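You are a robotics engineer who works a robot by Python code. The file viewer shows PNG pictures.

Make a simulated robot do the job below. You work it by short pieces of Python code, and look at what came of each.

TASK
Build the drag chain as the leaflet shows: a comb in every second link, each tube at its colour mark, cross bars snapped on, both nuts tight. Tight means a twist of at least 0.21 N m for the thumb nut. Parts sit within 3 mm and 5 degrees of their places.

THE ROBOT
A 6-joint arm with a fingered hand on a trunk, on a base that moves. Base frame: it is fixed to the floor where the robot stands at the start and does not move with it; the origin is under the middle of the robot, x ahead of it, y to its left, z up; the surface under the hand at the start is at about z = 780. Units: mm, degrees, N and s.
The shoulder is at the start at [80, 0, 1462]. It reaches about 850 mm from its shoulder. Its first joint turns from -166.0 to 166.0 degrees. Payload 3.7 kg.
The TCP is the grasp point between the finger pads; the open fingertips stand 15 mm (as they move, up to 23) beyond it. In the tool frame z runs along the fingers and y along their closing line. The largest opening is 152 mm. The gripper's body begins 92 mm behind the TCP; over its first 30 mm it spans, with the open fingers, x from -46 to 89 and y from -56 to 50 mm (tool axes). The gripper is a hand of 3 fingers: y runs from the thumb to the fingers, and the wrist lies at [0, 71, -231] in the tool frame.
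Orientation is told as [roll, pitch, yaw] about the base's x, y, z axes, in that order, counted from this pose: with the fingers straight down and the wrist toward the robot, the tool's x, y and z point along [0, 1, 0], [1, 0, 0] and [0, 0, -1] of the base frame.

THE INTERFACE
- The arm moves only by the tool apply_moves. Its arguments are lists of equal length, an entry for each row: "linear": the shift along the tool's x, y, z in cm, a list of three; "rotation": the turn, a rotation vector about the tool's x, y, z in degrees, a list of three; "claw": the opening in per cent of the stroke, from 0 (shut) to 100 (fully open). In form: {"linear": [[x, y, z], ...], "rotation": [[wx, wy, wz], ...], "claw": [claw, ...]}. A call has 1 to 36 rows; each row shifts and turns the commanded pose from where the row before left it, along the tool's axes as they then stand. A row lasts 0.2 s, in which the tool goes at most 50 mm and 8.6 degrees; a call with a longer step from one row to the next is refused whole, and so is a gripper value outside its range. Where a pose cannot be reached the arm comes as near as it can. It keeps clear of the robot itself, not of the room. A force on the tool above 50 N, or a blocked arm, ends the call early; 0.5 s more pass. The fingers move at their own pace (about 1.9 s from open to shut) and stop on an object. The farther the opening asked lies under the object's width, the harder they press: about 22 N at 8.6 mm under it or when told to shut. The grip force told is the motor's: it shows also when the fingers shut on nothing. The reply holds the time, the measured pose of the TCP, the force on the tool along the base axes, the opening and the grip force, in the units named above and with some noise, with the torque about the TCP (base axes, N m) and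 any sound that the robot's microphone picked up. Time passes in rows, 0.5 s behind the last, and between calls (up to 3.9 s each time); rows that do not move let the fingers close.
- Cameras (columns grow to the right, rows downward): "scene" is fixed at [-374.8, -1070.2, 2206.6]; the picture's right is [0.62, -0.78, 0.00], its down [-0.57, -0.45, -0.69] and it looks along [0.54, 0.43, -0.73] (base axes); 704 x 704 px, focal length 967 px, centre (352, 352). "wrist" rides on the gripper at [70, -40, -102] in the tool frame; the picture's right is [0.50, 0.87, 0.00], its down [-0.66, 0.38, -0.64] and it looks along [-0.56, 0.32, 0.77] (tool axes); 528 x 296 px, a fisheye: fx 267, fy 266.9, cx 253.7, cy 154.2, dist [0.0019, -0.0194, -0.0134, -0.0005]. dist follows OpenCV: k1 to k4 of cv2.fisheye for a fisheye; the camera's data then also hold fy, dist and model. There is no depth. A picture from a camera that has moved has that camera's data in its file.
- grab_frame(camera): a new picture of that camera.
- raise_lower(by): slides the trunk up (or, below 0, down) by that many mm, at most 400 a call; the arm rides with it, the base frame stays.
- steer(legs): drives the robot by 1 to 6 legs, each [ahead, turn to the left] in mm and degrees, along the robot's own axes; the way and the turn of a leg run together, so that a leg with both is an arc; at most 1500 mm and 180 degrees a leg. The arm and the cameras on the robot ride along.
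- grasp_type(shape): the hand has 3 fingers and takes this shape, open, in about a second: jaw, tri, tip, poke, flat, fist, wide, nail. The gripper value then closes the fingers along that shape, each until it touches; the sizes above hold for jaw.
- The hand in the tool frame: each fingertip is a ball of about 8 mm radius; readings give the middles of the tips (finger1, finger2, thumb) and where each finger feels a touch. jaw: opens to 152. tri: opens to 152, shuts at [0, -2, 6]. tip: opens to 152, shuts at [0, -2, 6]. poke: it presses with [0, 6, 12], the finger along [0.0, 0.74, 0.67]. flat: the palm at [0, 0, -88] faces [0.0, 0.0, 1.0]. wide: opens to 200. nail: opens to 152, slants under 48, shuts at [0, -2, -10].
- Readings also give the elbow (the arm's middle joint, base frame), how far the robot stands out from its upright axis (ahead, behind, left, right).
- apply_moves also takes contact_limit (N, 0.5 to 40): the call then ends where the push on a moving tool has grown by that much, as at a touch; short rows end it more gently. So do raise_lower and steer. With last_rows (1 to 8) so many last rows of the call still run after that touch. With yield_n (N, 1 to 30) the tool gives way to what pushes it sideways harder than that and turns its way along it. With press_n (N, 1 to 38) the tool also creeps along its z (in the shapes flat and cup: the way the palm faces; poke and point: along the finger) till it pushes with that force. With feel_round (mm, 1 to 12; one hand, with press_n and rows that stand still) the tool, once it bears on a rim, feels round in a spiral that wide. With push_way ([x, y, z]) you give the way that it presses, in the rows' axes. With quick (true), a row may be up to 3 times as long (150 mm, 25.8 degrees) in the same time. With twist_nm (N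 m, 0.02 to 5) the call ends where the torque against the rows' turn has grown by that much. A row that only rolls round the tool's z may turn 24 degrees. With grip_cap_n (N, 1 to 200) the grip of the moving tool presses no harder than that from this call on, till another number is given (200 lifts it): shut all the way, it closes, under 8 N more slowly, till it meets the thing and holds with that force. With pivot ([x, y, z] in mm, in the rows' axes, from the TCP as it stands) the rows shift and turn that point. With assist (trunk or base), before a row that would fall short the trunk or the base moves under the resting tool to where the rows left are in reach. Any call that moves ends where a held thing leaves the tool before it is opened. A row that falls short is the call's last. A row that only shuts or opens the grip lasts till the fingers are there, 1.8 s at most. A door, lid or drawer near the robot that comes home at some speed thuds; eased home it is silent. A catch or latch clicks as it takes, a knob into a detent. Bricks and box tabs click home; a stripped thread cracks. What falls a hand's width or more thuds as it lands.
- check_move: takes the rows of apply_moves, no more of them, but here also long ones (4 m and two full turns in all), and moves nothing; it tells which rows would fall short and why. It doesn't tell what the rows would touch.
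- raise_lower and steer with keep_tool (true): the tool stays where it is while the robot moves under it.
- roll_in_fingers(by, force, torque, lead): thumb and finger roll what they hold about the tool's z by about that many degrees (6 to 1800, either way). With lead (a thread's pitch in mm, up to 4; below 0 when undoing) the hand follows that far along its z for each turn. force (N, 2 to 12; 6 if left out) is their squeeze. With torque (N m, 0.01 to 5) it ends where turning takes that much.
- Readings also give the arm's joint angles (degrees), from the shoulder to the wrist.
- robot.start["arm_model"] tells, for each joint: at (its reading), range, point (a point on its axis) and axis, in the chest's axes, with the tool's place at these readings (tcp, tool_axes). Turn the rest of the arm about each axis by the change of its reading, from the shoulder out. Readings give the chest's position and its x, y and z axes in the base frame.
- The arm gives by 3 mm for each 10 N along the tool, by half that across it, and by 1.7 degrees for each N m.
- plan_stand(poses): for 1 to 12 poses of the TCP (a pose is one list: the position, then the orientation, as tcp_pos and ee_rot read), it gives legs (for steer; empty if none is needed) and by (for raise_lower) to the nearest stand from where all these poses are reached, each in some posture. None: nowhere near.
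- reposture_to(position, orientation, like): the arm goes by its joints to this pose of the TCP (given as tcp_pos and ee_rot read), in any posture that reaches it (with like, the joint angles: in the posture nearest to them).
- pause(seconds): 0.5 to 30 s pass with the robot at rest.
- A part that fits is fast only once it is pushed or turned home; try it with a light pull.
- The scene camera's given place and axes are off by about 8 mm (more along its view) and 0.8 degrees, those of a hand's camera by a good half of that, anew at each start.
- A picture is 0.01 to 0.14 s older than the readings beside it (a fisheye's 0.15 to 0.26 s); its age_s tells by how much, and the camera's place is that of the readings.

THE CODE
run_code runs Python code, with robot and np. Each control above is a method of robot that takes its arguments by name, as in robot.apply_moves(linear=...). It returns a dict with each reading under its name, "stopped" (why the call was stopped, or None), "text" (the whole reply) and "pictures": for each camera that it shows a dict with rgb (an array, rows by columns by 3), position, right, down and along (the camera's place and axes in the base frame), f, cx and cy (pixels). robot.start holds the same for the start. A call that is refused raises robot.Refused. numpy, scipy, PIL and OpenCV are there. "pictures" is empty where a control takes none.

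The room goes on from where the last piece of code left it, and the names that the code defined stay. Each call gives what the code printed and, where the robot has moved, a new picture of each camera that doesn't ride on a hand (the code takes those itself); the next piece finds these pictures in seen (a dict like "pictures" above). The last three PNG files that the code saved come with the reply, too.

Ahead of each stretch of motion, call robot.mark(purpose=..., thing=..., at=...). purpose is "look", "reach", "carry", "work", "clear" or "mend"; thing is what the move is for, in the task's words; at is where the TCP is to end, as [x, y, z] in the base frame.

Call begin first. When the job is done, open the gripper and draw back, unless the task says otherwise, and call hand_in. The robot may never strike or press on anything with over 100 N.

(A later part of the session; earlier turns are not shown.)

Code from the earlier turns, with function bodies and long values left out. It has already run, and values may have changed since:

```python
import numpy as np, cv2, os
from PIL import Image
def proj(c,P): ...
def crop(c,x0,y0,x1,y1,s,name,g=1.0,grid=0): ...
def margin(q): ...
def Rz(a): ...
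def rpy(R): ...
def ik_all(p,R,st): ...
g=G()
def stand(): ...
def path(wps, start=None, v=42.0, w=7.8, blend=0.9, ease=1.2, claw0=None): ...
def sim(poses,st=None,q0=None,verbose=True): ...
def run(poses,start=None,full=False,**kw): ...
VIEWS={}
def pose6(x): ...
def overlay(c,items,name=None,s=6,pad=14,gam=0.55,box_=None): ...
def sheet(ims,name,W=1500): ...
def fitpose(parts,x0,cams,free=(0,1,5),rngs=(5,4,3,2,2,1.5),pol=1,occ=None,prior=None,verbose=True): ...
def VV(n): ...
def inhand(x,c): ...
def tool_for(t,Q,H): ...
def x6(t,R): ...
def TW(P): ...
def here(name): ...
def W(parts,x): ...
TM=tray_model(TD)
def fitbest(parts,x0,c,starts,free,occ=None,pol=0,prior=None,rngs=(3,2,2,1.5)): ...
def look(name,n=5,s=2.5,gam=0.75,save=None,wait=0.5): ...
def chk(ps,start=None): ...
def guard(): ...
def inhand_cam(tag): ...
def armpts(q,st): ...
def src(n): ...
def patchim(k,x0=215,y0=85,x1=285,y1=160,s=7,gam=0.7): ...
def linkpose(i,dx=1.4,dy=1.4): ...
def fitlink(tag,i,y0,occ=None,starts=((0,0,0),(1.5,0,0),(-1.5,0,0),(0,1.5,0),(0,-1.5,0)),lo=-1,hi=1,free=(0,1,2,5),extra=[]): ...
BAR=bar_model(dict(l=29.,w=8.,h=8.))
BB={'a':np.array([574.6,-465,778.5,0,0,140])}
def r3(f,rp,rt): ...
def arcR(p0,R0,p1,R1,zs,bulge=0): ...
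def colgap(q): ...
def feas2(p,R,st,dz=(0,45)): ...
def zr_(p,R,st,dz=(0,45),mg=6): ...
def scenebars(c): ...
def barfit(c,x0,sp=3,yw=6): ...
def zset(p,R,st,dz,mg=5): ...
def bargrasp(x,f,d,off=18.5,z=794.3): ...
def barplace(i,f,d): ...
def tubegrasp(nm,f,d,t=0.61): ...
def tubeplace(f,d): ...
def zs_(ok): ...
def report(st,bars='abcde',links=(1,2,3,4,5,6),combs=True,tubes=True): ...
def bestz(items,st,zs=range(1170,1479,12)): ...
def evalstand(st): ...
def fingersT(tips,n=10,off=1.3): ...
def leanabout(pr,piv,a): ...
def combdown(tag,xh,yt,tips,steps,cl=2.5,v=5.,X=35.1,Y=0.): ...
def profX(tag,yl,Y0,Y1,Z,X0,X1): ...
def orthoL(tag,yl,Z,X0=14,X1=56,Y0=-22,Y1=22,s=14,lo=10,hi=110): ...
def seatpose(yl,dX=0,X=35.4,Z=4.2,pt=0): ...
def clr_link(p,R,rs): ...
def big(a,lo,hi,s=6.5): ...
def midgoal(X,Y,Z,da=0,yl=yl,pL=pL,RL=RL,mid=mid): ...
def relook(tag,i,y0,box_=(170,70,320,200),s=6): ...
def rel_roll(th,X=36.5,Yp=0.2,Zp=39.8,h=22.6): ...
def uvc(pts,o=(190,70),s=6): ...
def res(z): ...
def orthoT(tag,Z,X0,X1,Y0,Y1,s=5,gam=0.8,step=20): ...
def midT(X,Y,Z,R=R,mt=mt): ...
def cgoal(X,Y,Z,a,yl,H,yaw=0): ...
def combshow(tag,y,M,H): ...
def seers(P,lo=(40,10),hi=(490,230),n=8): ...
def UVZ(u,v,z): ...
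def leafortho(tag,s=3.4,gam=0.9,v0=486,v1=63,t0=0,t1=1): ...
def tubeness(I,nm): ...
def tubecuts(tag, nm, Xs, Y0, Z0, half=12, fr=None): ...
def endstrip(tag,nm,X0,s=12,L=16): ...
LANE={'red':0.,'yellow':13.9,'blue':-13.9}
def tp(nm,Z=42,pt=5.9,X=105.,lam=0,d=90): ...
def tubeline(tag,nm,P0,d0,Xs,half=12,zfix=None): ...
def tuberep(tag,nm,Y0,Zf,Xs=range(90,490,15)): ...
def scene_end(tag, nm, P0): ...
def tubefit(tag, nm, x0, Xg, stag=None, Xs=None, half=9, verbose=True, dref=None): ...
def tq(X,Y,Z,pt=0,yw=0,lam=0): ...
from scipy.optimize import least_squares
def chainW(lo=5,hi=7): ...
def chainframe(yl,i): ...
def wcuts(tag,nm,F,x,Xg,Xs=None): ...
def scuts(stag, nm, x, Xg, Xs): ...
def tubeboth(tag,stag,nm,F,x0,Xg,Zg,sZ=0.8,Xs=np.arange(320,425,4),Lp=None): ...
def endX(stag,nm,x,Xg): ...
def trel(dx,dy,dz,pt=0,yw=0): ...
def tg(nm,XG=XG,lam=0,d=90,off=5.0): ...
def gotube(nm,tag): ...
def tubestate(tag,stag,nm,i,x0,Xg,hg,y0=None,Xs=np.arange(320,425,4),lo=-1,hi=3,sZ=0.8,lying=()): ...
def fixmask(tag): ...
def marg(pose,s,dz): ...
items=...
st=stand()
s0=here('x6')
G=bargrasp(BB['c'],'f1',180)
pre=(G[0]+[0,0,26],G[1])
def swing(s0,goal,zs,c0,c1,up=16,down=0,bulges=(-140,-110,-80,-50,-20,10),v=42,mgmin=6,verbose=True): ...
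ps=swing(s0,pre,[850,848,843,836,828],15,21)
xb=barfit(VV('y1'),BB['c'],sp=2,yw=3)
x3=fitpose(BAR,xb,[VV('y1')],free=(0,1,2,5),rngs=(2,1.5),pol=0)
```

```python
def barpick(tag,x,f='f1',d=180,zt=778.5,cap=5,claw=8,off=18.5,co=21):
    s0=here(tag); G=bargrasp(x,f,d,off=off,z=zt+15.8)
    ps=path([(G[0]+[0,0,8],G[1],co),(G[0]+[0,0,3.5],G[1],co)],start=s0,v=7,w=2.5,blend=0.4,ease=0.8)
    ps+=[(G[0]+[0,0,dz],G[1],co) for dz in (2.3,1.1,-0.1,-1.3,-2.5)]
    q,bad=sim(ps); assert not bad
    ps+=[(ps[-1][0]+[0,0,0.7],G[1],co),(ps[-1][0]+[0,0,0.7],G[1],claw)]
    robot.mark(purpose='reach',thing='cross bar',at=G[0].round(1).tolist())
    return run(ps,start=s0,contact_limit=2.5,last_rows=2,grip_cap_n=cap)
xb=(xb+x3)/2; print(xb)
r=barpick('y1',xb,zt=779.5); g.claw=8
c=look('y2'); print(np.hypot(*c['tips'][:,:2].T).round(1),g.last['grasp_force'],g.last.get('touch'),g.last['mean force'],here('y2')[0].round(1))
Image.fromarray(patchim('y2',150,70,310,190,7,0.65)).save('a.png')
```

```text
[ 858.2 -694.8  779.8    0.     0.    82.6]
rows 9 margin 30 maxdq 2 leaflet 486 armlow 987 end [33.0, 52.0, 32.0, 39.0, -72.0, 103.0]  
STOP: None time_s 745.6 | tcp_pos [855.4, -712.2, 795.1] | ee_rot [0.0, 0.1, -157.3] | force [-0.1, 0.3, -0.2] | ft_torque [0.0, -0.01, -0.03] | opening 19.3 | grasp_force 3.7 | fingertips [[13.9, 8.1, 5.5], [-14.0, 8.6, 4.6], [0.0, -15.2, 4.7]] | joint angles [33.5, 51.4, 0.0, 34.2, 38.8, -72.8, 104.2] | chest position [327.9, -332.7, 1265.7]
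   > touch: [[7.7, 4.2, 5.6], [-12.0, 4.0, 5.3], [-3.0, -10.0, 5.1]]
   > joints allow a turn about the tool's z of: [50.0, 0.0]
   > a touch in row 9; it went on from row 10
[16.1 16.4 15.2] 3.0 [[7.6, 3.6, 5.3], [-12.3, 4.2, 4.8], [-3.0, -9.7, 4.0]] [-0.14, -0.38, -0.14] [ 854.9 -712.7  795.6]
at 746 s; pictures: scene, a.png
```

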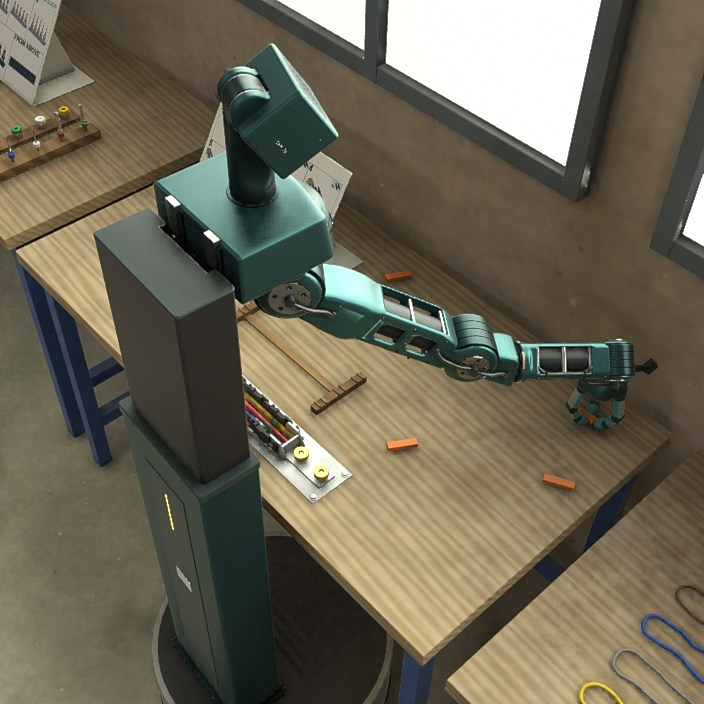

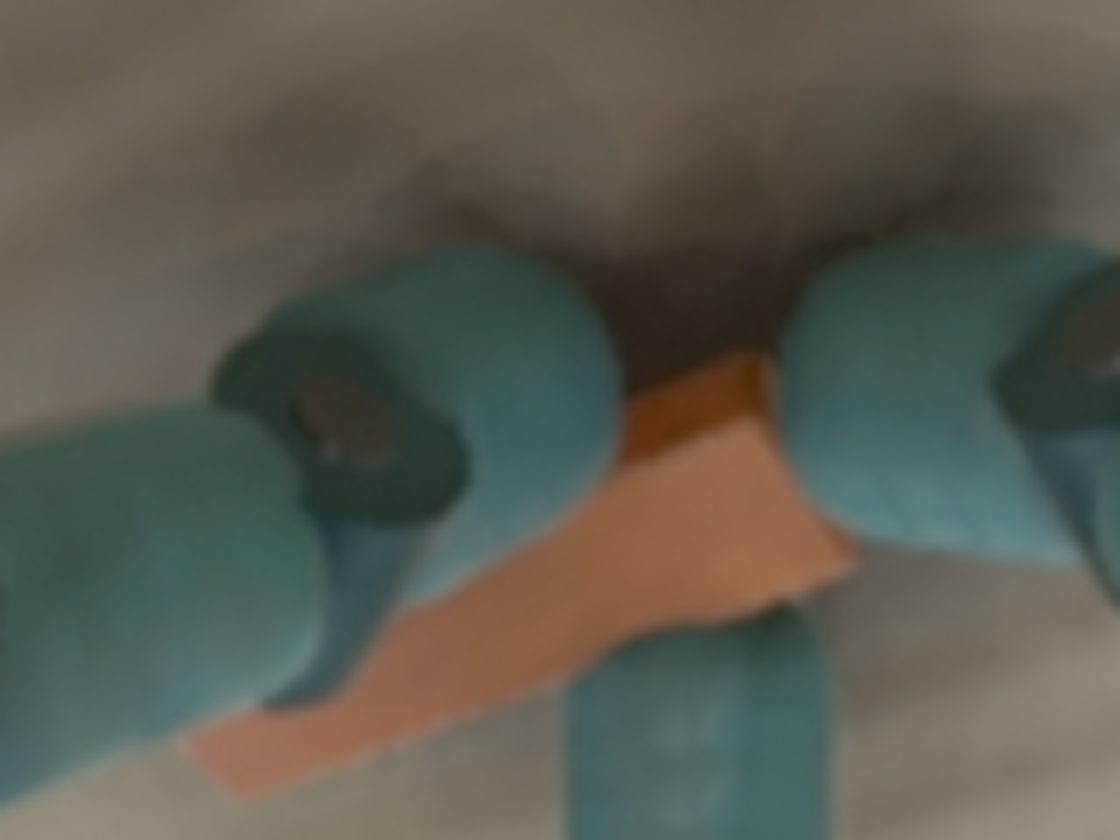

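```python
def barinhand(tag,H0=None,prior=[1.5,1.5,2,4,4,2],box_=(150,70,310,190),s=7,zs=(-1.5,0,1.5)):
    c=VV(tag); p,R=here(tag); d1=np.array([np.cos(np.radians(30)),np.sin(np.radians(30)),0])
    if H0 is None: H0=(-20*d1+[0,0,13.5],np.c_[d1,np.cross([0,0,-1],d1),[0,0,-1]])
    x0=x6(p+R@H0[0],R@H0[1]); x=fitbest(BAR,x0,c,[[dx,dy,dz] for dx in (-1.5,1.5) for dy in (-1.2,0,1.2) for dz in zs],range(6),prior=prior,rngs=(4,3,2,1.5))
    H=inhand(x,VIEWS[tag]); Rn=np.c_[d1,np.cross([0,0,-1],d1),[0,0,-1]]; print('bar in hand (along f1, across, up)',(Rn.T@H[0]).round(1),np.round(x6(np.zeros(3),Rn.T@H[1])[3:],1),'world',x.round(1))
    return x,H,overlay(c,[(BAR,pose6(x))],s=s,box_=box_,gam=0.65)
xh,H,im=barinhand('y2'); Image.fromarray(im).save('a.png')
```

```text
score 0.471 [1.15, -0.94, 1.56, 1.18, 0.17, -3.39]
  score 0.471 [1.38, -0.62, 1.96, 1.56, 0.04, -3.33]
  score 0.466 [0.96, -1.13, 1.32, 1.01, 0.18, -3.41]
  score 0.444 [-0.8, -1.39, 0.84, 1.58, -2.66, -1.18]
bar in hand (along f1, across, up) [-18.8  -0.9 -11.9] [ 1.2  0.2 -3.4] world [ 856.4 -693.9  783.7    1.3    0.2 -100.8]
at 746 s; pictures: a.png
```

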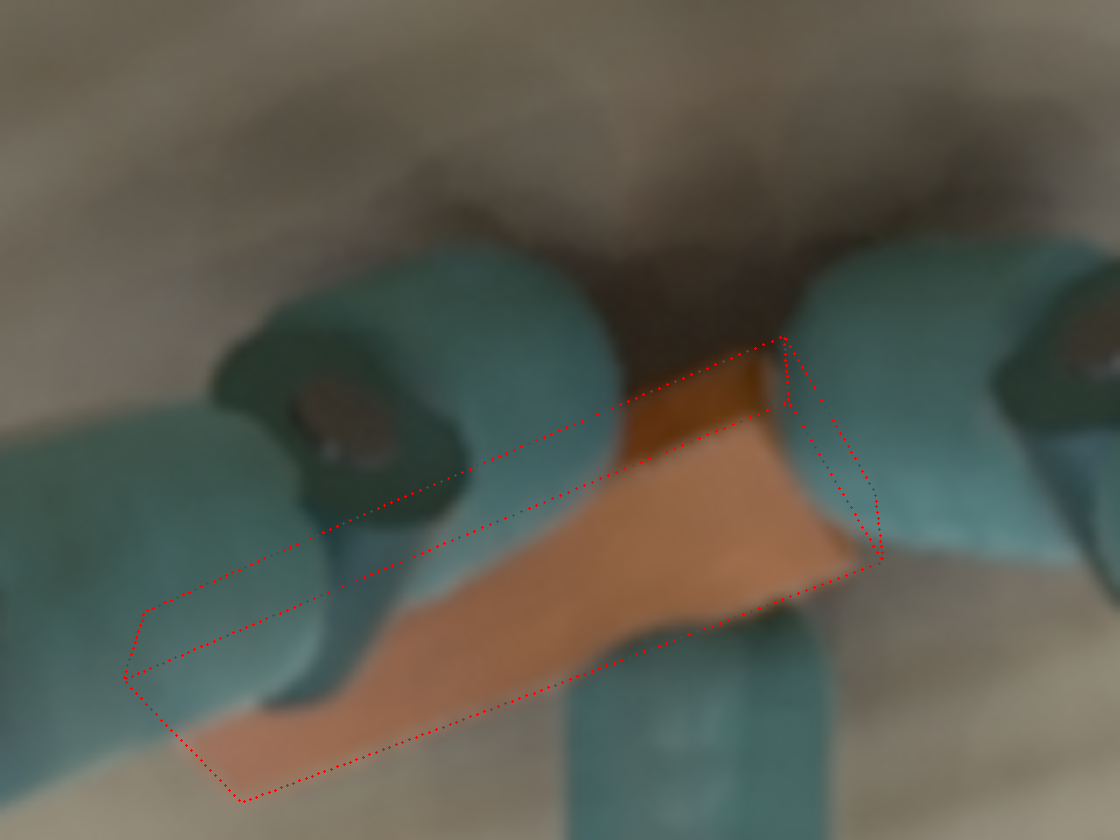

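```python
d1=np.array([np.cos(np.radians(30)),np.sin(np.radians(30)),0]); RN=np.c_[d1,np.cross([0,0,-1],d1),[0,0,-1]]
def orange(I):
    I=I.astype(float); return np.clip((I[...,0]-I[...,2])/(I.sum(-1)+15),-0.2,0.6)
c=VV('y2'); I=c['rgb'][70:190,150:310]
sheet([big(orange(I),-0.05,0.4,4.6),big(I[...,0],20,140,4.6)],'a.png')
ch=inhand_cam('y2'); print('camera in bar axes',(RN.T@ch['position']).round(1))
sg=np.sign((RN.T@ch['position'])[1])
Ui=uvc([(752,418),(752,352),(860,565),(242,802)],o=(150,70),s=7)
def bres(z,W_=16.3,L_=57.8,T_=8,pr=1):
    t,Q=pose6(z[:6]); Pm=np.array([[L_/2,sg*W_/2,T_],[L_/2,sg*W_/2,0],[L_/2,-sg*W_/2,T_],[-L_/2,-sg*W_/2,T_],[-L_/2,0,T_]]); uv=proj(ch,(Pm@Q.T+t)@RN.T)
    a,b=uv[3],uv[4]; n=np.array([-(b-a)[1],(b-a)[0]]); n/=np.linalg.norm(n)
    return np.r_[((uv[:4]-Ui)/0.4).ravel(),(uvc([(182,742)],o=(150,70),s=7)[0]-a)@n/0.4,z[3]/4,z[4]/4]
for W_,L_ in ((16,58),(16.6,57.6),(17,57.6),(16,56)):
    s=least_squares(bres,[-20,-1,-14,0,0,-2],args=(W_,L_)); print(W_,L_,s.x.round(1),s.fun.round(1))
print((np.array([[7.6,3.9,5.4],[-12.1,4.1,5],[-3,-9.9,4.6]])@RN).round(1),(VIEWS['y2']['tips']@RN).round(1))
```

```text
camera in bar axes [43.  69.7 99.8]
16 58 [-21.3  -2.1 -13.9   3.   -1.7  -1.6] [ 0.8  0.1  0.3 -1.3 -1.5  0.9  0.8 -0.2  0.6  0.8 -0.4]
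16.6 57.6 [-21.6  -2.2 -14.4   4.4  -0.6  -2.6] [ 1.2 -0.  -0.3 -1.6 -1.5  1.5  0.9 -0.2  0.5  1.1 -0.1]
17 57.6 [-21.9  -2.5 -14.9   5.2  -0.   -3.1] [ 1.5 -0.1 -0.6 -1.7 -1.5  1.8  1.  -0.3  0.5  1.3 -0. ]
16 56 [-19.9  -0.4 -11.5   3.9  -0.5  -2.5] [ 1.3  0.1 -0.1 -1.8 -1.8  1.5  0.9 -0.1  0.4  1.  -0.1]
[[ 8.5  0.4 -5.4]
 [-8.4 -9.6 -5. ]
 [-7.5  7.1 -4.6]] [[ 16.1  -0.1  -5.5]
 [ -7.8 -14.4  -4.6]
 [ -7.6  13.2  -4.7]]
at 746 s; pictures: a.png
```

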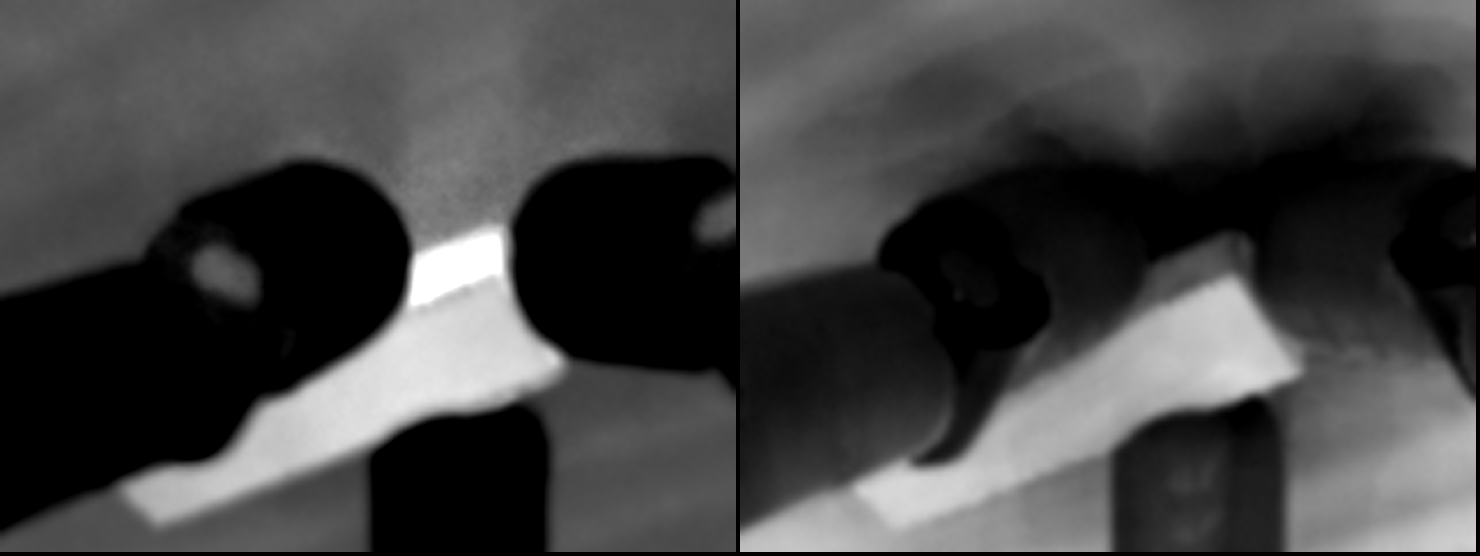

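```python
def Hbar(z): t,Q=pose6(z); return RN@t,RN@Q
H=Hbar([-21.0,-1.8,-13.5,1.5,-1.0,-1.7])
def bgoal(yl,H,X=34.9,Y=0.,Z=30.6,roll=0,pitch=0,yaw=0):
    # bar frame: x toward the single finger (+Y of the chain); pitch>0 dips that end
    ty,Qy=pose6(yl); tr,Qr=pose6([X,Y,Z,roll,pitch,90+yaw]); return tool_for(ty+Qy@tr,Qy@Qr,H)
s0=here('y2'); yl=linkpose(1,0.5,0.3)+[0,0,-0.3,0,0,0]; pre=bgoal(yl,H,Z=43); print(pre[0].round(1),np.round(rpy(pre[1]),1))
ps=swing(s0,pre,[828,836,843,848,850],8,8,up=20,down=10,v=38); print([p.round().tolist() for p,R,c in ps])
robot.mark(purpose='carry',thing='cross bar',at=bgoal(yl,H)[0].round(1).tolist())
r=run(ps,start=s0)
c=look('y3'); crop(VV('y3'),0,0,528,296,2.6,'b.png',g=0.7); print(np.hypot(*c['tips'][:,:2].T).round(1),g.last['grasp_force'],g.last.get('touch'))
sheet([patchim(k,150,70,310,190,4.6,0.65) for k in ('y2','y3')],'a.png')
```

```text
[522.6  87.  838.3] [ -1.6  -0.8 -67.7]
-140 rows 26 len 899 margin 12 col 160
-110 rows 27 len 917 margin 14 col 160
-80 rows 27 len 939 margin 16 col 160
-50 rows 28 len 966 margin 19 col 160
-20 rows 29 len 998 margin 21 col 160
10 rows 30 len 1033 margin 22 col 160
rows 26 margin 12 maxdq 12 leaflet 41 armlow 877 end [-81.0, 22.0, 99.0, 27.0, -91.0, 145.0]  
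[[855.0, -705.0, 804.0], [856.0, -680.0, 817.0], [858.0, -643.0, 820.0], [859.0, -605.0, 822.0], [861.0, -568.0, 825.0], [862.0, -530.0, 827.0], [857.0, -493.0, 829.0], [847.0, -457.0, 831.0], [838.0, -421.0, 833.0], [828.0, -385.0, 835.0], [816.0, -349.0, 836.0], [801.0, -315.0, 838.0], [785.0, -281.0, 840.0], [768.0, -247.0, 842.0], [751.0, -213.0, 844.0], [733.0, -180.0, 845.0], [715.0, -147.0, 847.0], [696.0, -115.0, 848.0], [676.0, -84.0, 849.0], [655.0, -52.0, 849.0], [633.0, -22.0, 850.0], [608.0, 6.0, 850.0], [581.0, 32.0, 849.0], [554.0, 58.0, 849.0], [531.0, 79.0, 842.0], [523.0, 87.0, 838.0]]
STOP: None time_s 751.9 | tcp_pos [523.8, 86.6, 843.5] | ee_rot [-1.9, -0.5, -67.8] | force [0.0, -0.5, 0.0] | ft_torque [0.03, 0.0, -0.02] | opening 19.2 | grasp_force 5.2 | fingertips [[13.9, 8.1, 5.5], [-14.0, 8.6, 4.6], [0.0, -15.2, 4.7]] | joint angles [-80.1, 22.8, 0.0, 99.4, 27.5, -92.1, 145.1] | chest position [327.9, -332.5, 1265.7]
   > touch: [[7.6, 4.1, 5.1], [-11.2, 2.5, 4.7], [-3.1, -9.9, 5.7]]
   > joints allow a turn about the tool's z of: [30.0, -50.0]
[16.1 16.4 15.2] 4.7 [[8.1, 4.2, 4.2], [-11.2, 2.9, 4.6], [-2.7, -10.6, 5.0]]
at 752 s; pictures: scene, b.png, a.png
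```

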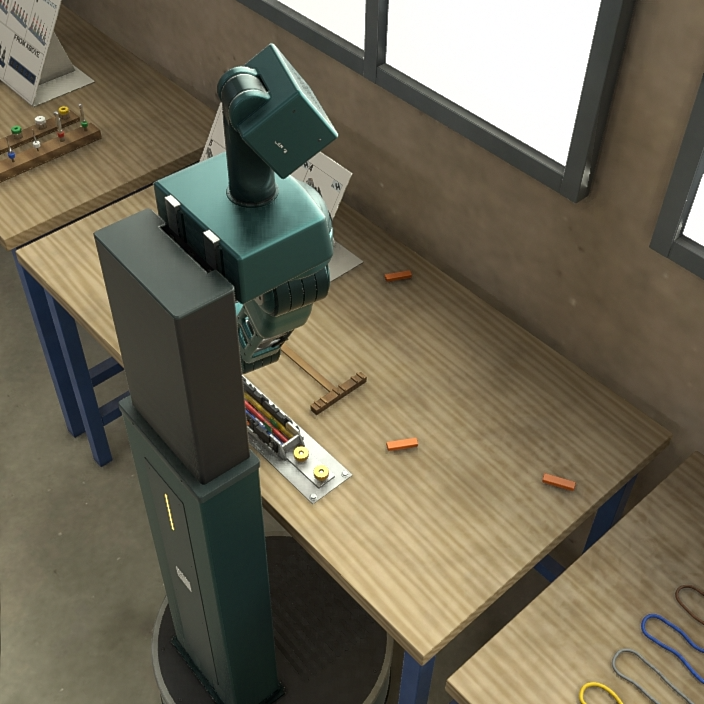

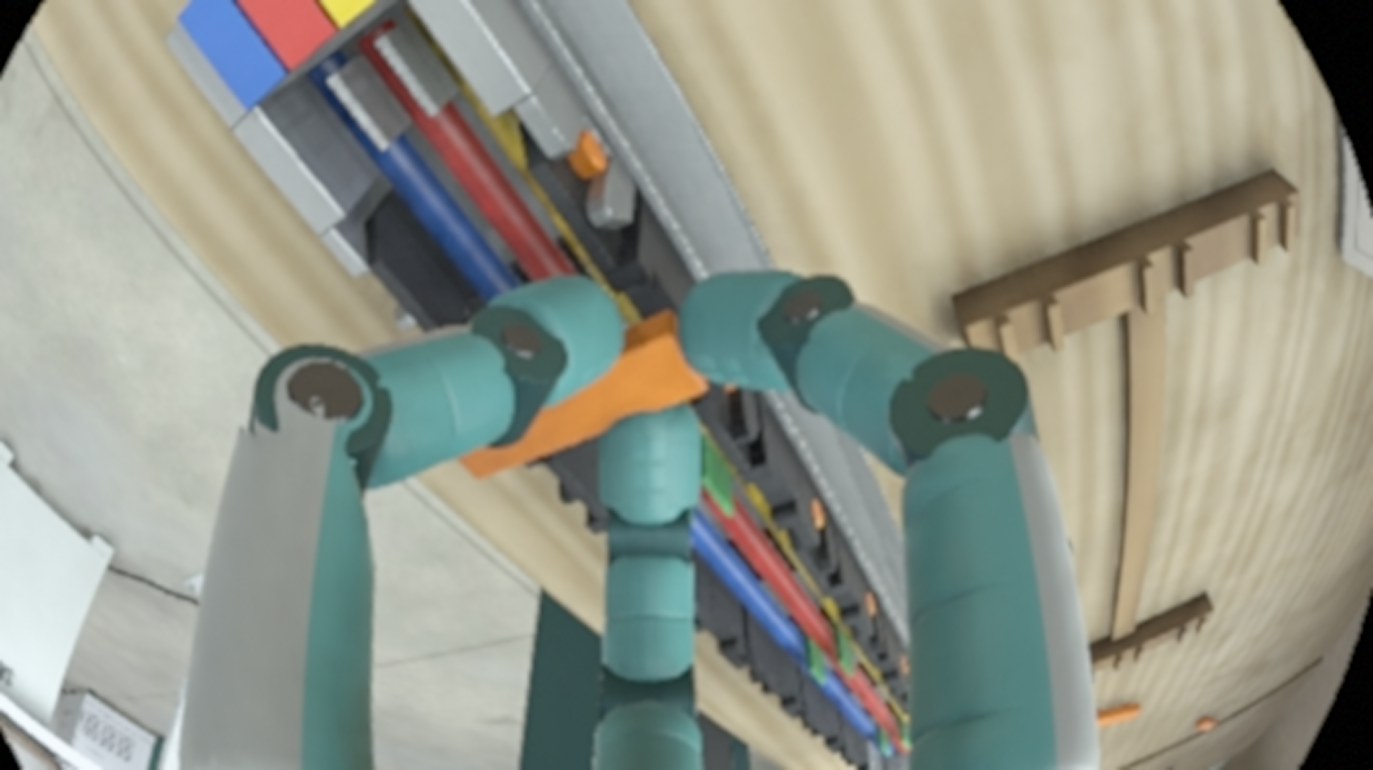

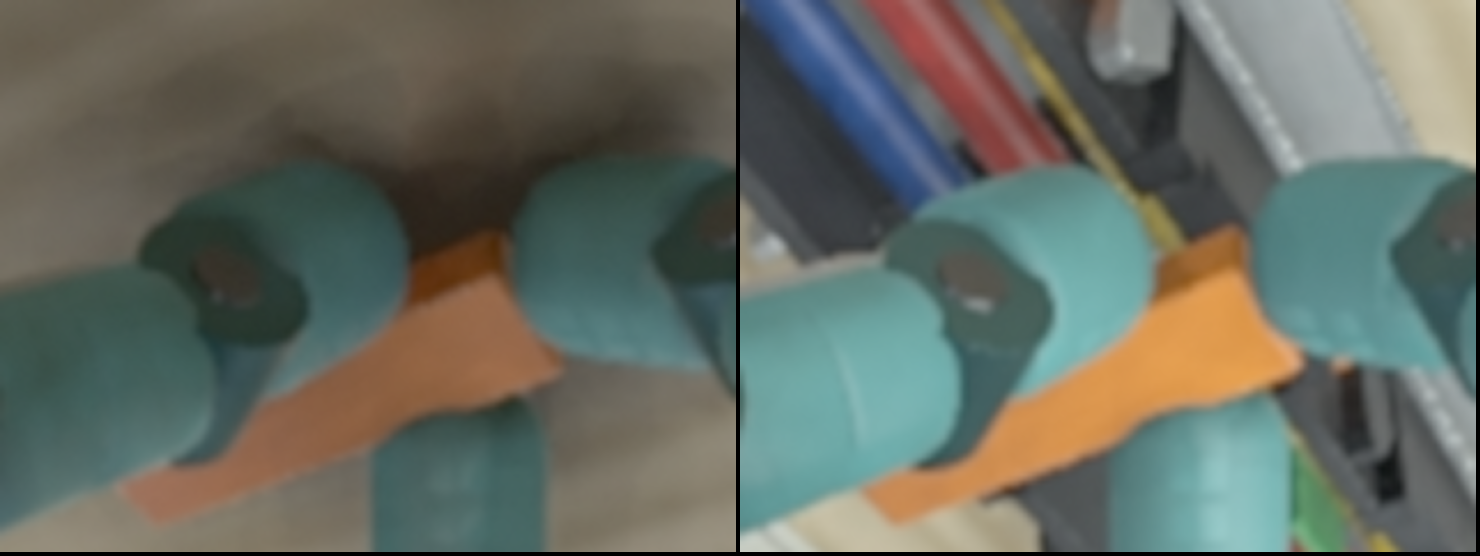

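```python
fixmask('y3'); c=VV('y3'); p,R=here('y3'); held=[W(BAR,x6(p+R@H[0],R@H[1]))[0]]
tubesW=[np.array([TW([X,LANE[n_]+Y,12.3+Z]) for X in (-50,434) for Y in (-4,4) for Z in (-4,4)]) for n_ in LANE]
def fitl(tag,i,H=None,y0=None,starts=None,lo=-1,hi=2):
    fixmask(tag); p,R=here(tag); occ=list(tubesW)+([W(BAR,x6(p+R@H[0],R@H[1]))[0]] if H is not None else [])
    y0=linkpose(i,0.5,0.3)+[0,0,-0.3,0,0,0] if y0 is None else y0
    extra=[TM[k]-[69.7*(i-1)+0.5,0,0] for k in (0,1,2,3,5,6,7,8,10)] if i==1 else []
    y,M=fitlink(tag,i,y0,occ=occ,starts=starts or [(dx,dy,dz) for dx in (-1.5,0,1.5) for dy in (-1.5,0,1.5) for dz in (0,1.5)],lo=lo,hi=hi,extra=extra)
    if H is not None:
        ty,Qy=pose6(y); print('bar in link',x6(Qy.T@(p+R@H[0]-ty),Qy.T@R@H[1]@Rz(-90)).round(2))
    return y,M,occ
y,M,occ=fitl('y3',1,H)
overlay(c,[(M,pose6(y),occ),(BAR,(p+R@H[0],R@H[1]))],'a.png',s=5,box_=(50,0,330,210))
sheet([orthoL('y3',y,12.3,X0=-66,X1=-26,Y0=-24,Y1=24,s=14,lo=5,hi=150),orthoL('y3',y,35.5,X0=-66,X1=-26,Y0=-24,Y1=24,s=14,lo=5,hi=230)],'b.png')
```

```text
score 0.327 [-1.28, -1.26, 0.41, 0.0, 0.0, -0.16]
  score 0.326 [-1.42, -1.11, 0.62, 0.0, 0.0, -0.19]
  score 0.323 [-0.93, -1.61, -0.05, 0.0, 0.0, -0.08]
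  score 0.322 [-1.31, -1.18, 0.47, 0.0, 0.0, -0.19]
bar in link [34.2  3.9 49.  -0.3  0.3 -0.1]
at 752 s; pictures: a.png, b.png
```

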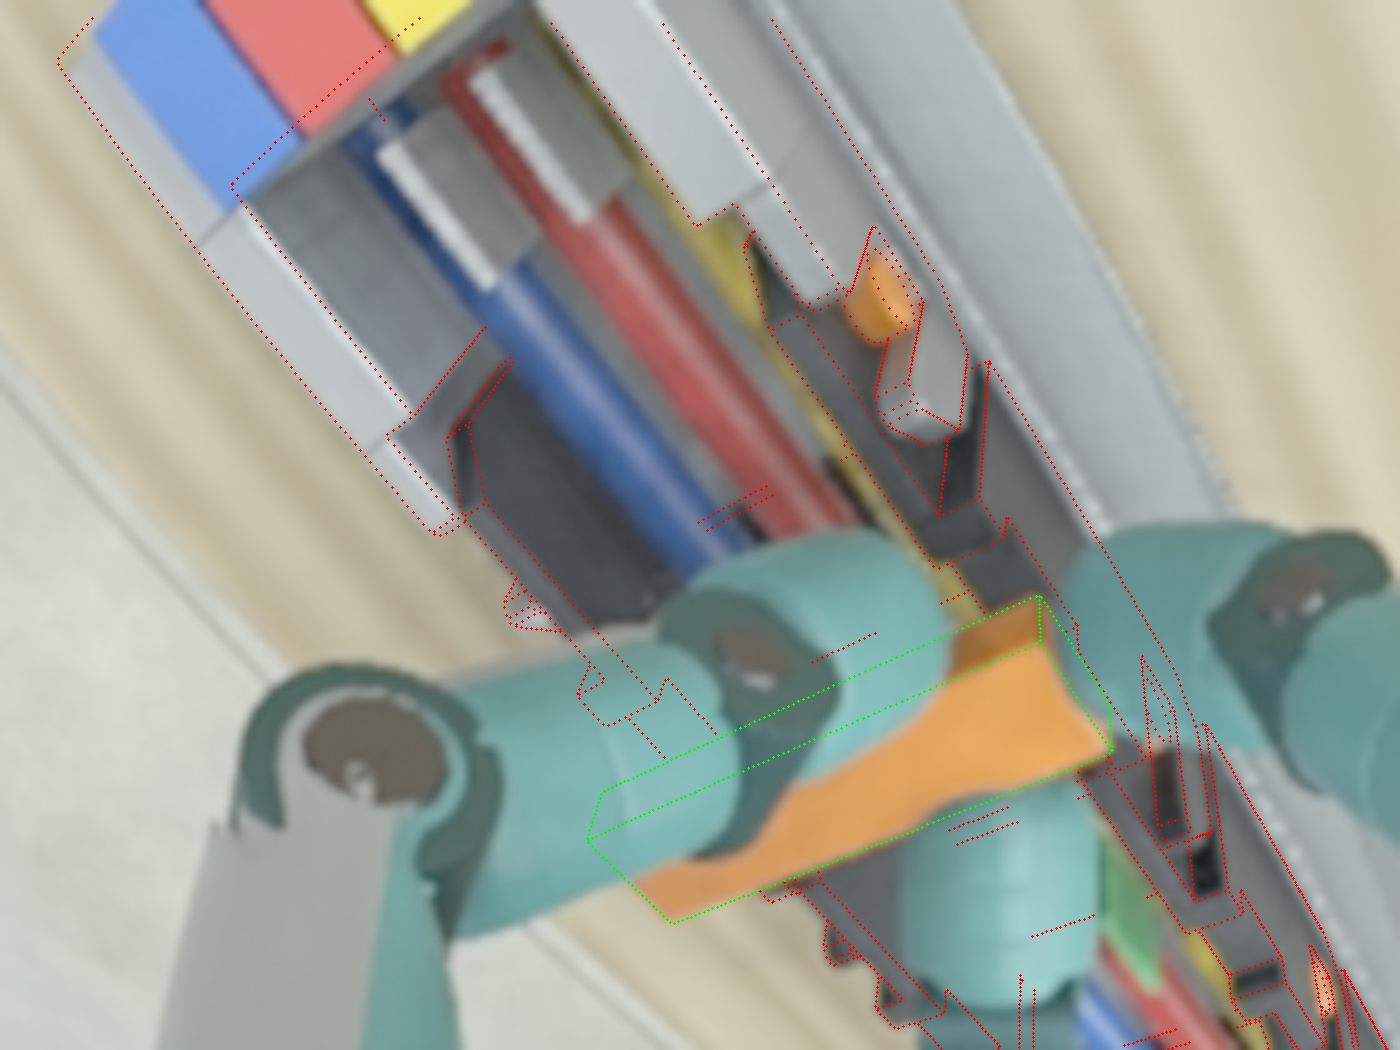

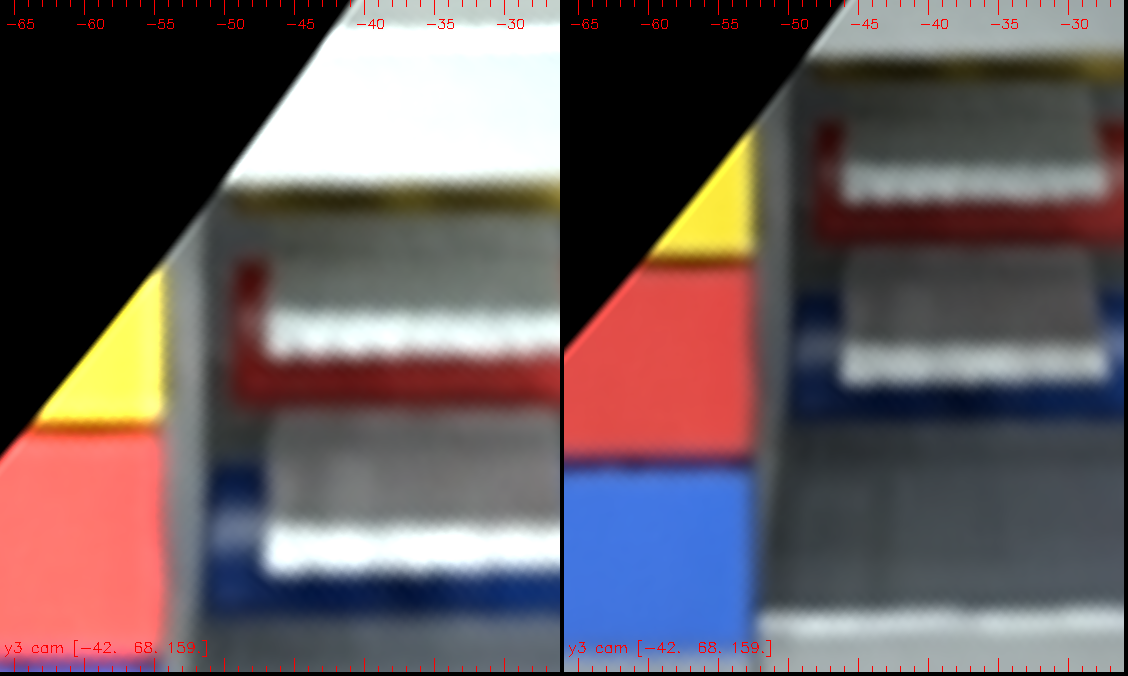

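```python
y1_=y; s0=here('y3')
ps=path([bgoal(y1_,H,Z=42),bgoal(y1_,H,Z=37.5)],start=s0,v=5,w=2,blend=0.4); q,bad=sim(ps); assert not bad
r=run(ps,start=s0,contact_limit=2)
def barlook(tag,i,H,y0,box_=(130,50,330,210)):
    c=look(tag); y,M,occ=fitl(tag,i,H,y0=y0,starts=[(dx,dy,0) for dx in (-1,0,1) for dy in (-1,0,1)]); p,R=here(tag); ty,Qy=pose6(y)
    print('tips',((p+c['tips']@R.T-ty)@Qy).round(1).tolist(),'F',g.last.get('mean force'),'T',g.last['ft_torque'],'grip',g.last['grasp_force'],g.last.get('touch'))
    items=[(M,pose6(y),occ)]+([(BAR,(p+R@H[0],R@H[1]))] if H is not None else [])
    overlay(VV(tag),items,'a.png',s=7,box_=box_); Image.fromarray(patchim(tag,*box_,7,0.55)).save('b.png'); return y
y=barlook('y4',1,H,y1_)
```

```text
rows 4 margin 23 maxdq 1 leaflet 212 armlow 901 end [-81.0, 22.0, 98.0, 27.0, -90.0, 145.0]  
STOP: None time_s 753.7 | tcp_pos [519.8, 88.8, 831.8] | ee_rot [-1.7, -0.8, -67.9] | force [-0.1, -0.2, 0.4] | ft_torque [-0.02, 0.0, -0.02] | opening 18.2 | grasp_force 5.0 | fingertips [[13.4, 8.3, 6.1], [-14.0, 8.6, 4.6], [0.0, -15.2, 4.7]] | joint angles [-81.0, 22.0, 0.0, 97.9, 26.7, -90.1, 144.7] | chest position [327.9, -332.4, 1265.7]
   > touch: [[8.3, 3.1, 6.2], [-10.7, 3.1, 5.0], [-3.4, -10.4, 5.7]]
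   > joints allow a turn about the tool's z of: [20.0, -50.0]
  score 0.320 [1.71, 0.2, -0.96, 0.0, 0.0, 0.03]
  score 0.320 [1.24, 0.64, -0.43, 0.0, 0.0, -0.05]
  score 0.319 [1.6, 0.13, -0.96, 0.0, 0.0, 0.08]
  score 0.318 [2.77, -0.24, -1.57, 0.0, 0.0, 0.1]
bar in link [33.6 -0.7 37.2 -0.  -0.2 -0.1]
tips [[31.0, 36.2, 43.9], [45.6, 13.0, 46.2], [18.0, 12.5, 45.3]] F [0.08, 0.12, 0.14] T [-0.01, -0.01, -0.03] grip 5.1 [[7.6, 4.4, 6.3], [-10.4, 2.9, 5.2], [-2.6, -10.5, 5.1]]
at 754 s; pictures: scene, a.png, b.png
```

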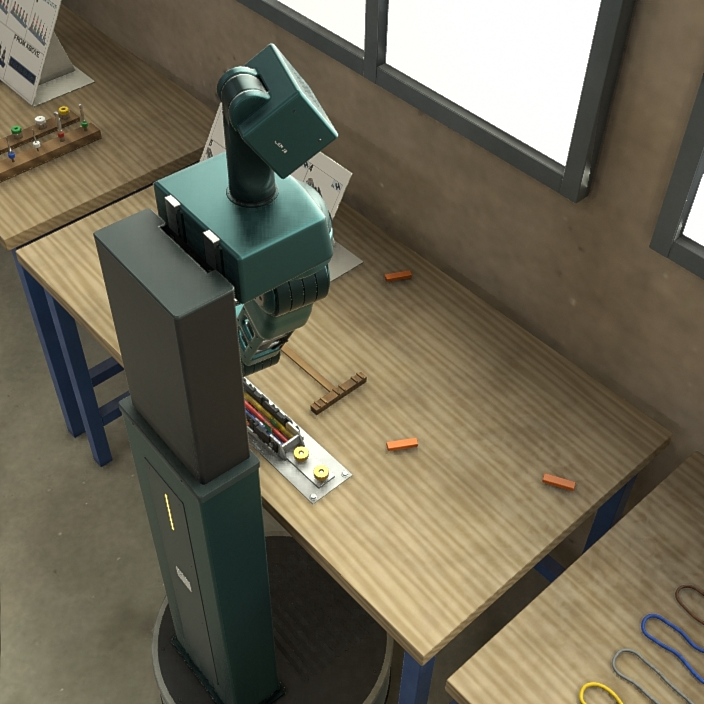

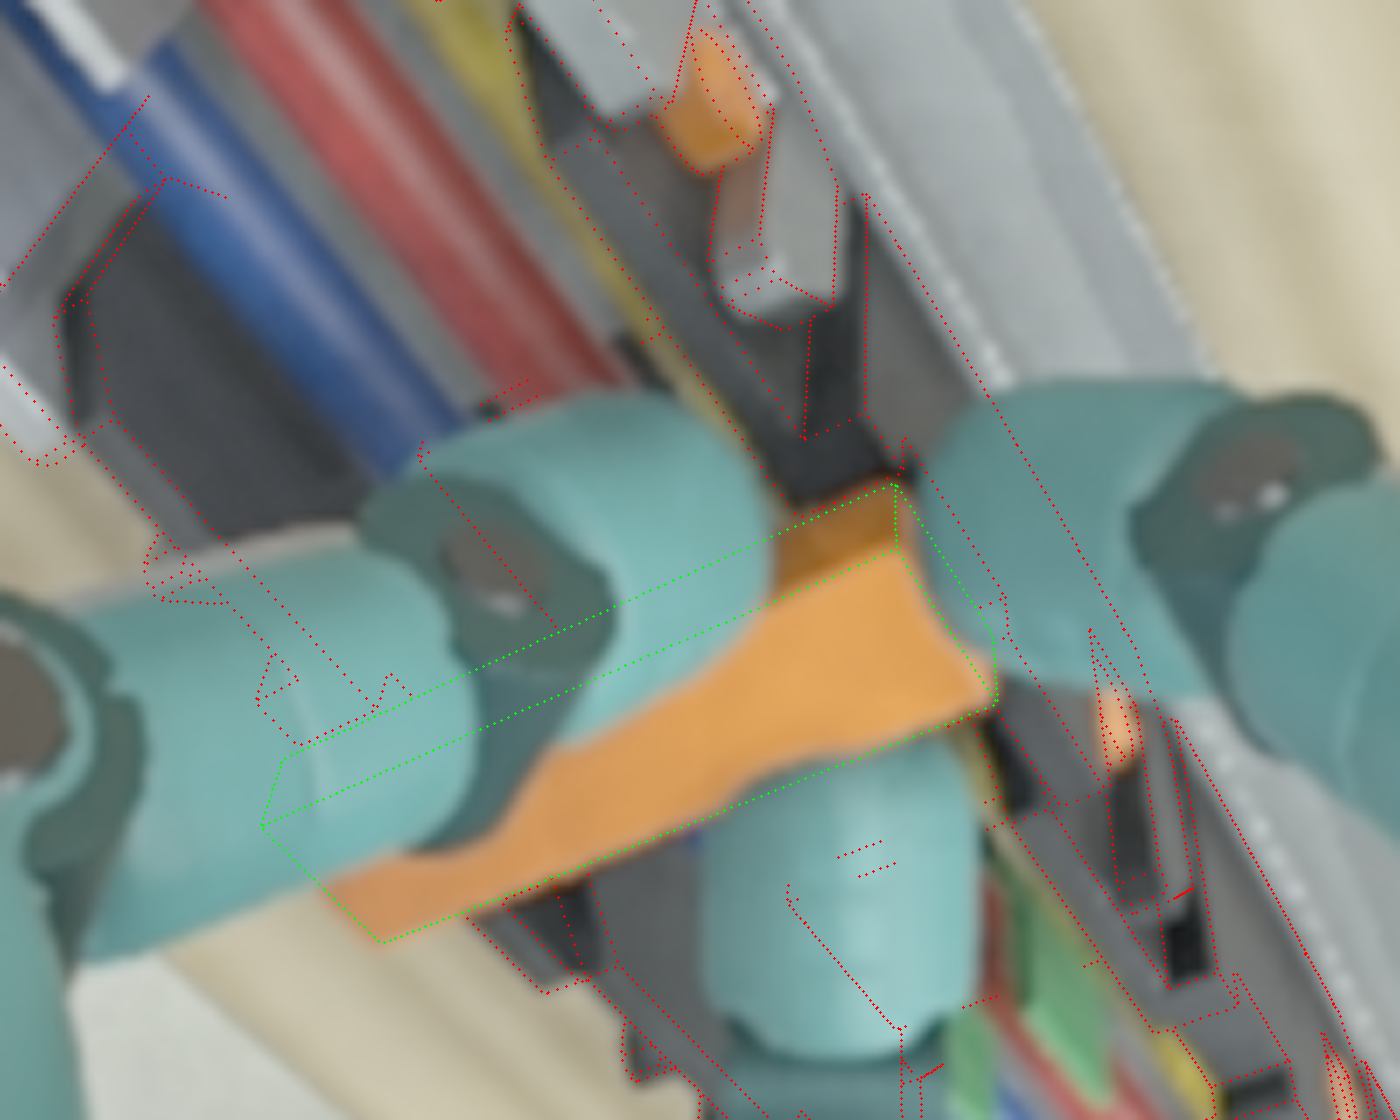

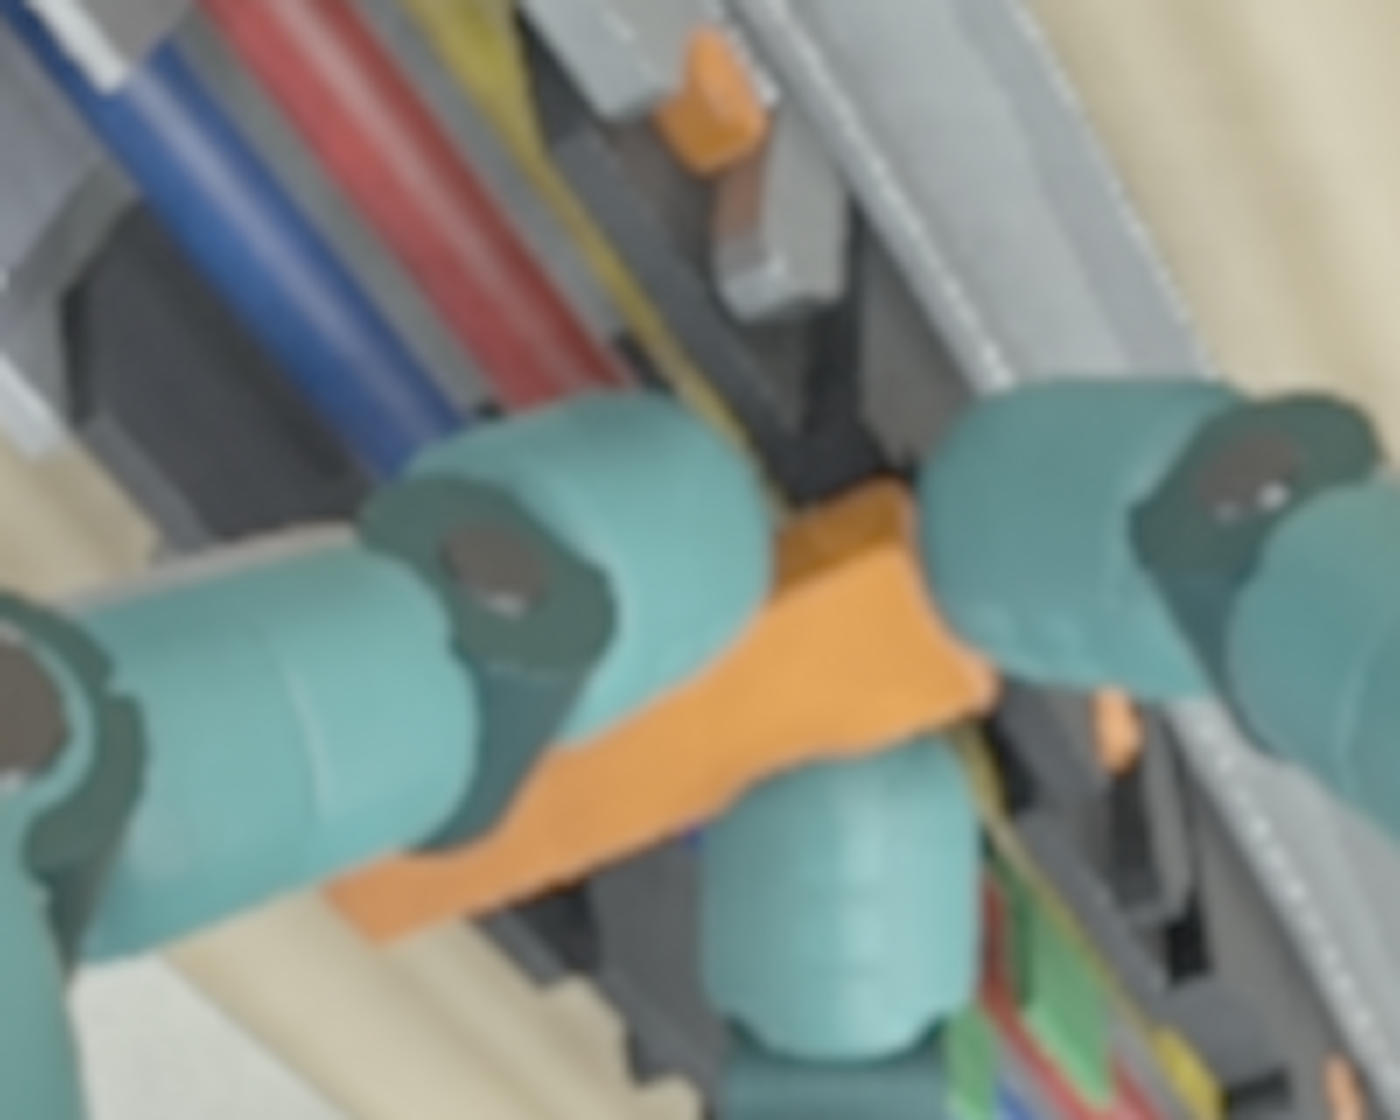

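```python
y2_=y; s0=here('y4')
wp=[bgoal(y2_,H,X=34.9,Y=-0.7,Z=36.8),bgoal(y2_,H,X=34.9,Y=-0.7,Z=29.8)]
ps=path(wp,start=s0,v=1.3,w=2,blend=0.2,ease=0.5); q,bad=sim(ps); assert not bad
r=run(ps,start=s0,contact_limit=2.5)
y=barlook('y5',1,H,y2_)
```

```text
rows 7 margin 25 maxdq 0 leaflet 209 armlow 899 end [-81.0, 21.0, 97.0, 27.0, -89.0, 144.0]  
STOP: None time_s 756.1 | tcp_pos [519.7, 87.1, 825.7] | ee_rot [-1.7, -0.8, -67.9] | force [0.0, 0.5, 2.1] | ft_torque [0.01, 0.0, -0.03] | opening 19.3 | grasp_force 4.6 | fingertips [[14.2, 7.9, 5.5], [-14.0, 8.6, 4.6], [0.0, -15.2, 4.7]] | joint angles [-81.0, 21.3, 0.0, 97.5, 26.7, -89.1, 144.2] | chest position [327.8, -332.7, 1265.8]
   > touch: [[7.4, 4.2, 5.4], [-11.2, 4.5, 5.9], [-2.6, -10.3, 4.7]]
   > joints allow a turn about the tool's z of: [30.0, -50.0]
  score 0.313 [1.46, -0.96, 0.3, 0.0, 0.0, -0.09]
  score 0.311 [1.33, -0.81, 0.43, 0.0, 0.0, -0.1]
  score 0.308 [1.34, -0.83, 0.4, 0.0, 0.0, -0.12]
  score 0.307 [1.41, -0.89, 0.37, 0.0, 0.0, -0.1]
bar in link [35.9 -1.  30.6 -0.1 -0.   0. ]
tips [[32.6, 36.3, 37.8], [47.9, 12.7, 39.5], [20.3, 12.1, 38.7]] F [0.01, -0.36, 2.13] T [0.0, -0.02, 0.01] grip 4.9 [[8.6, 3.9, 4.7], [-10.5, 4.4, 5.4], [-2.0, -9.3, 4.8]]
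at 757 s; pictures: scene, a.png, b.png
```

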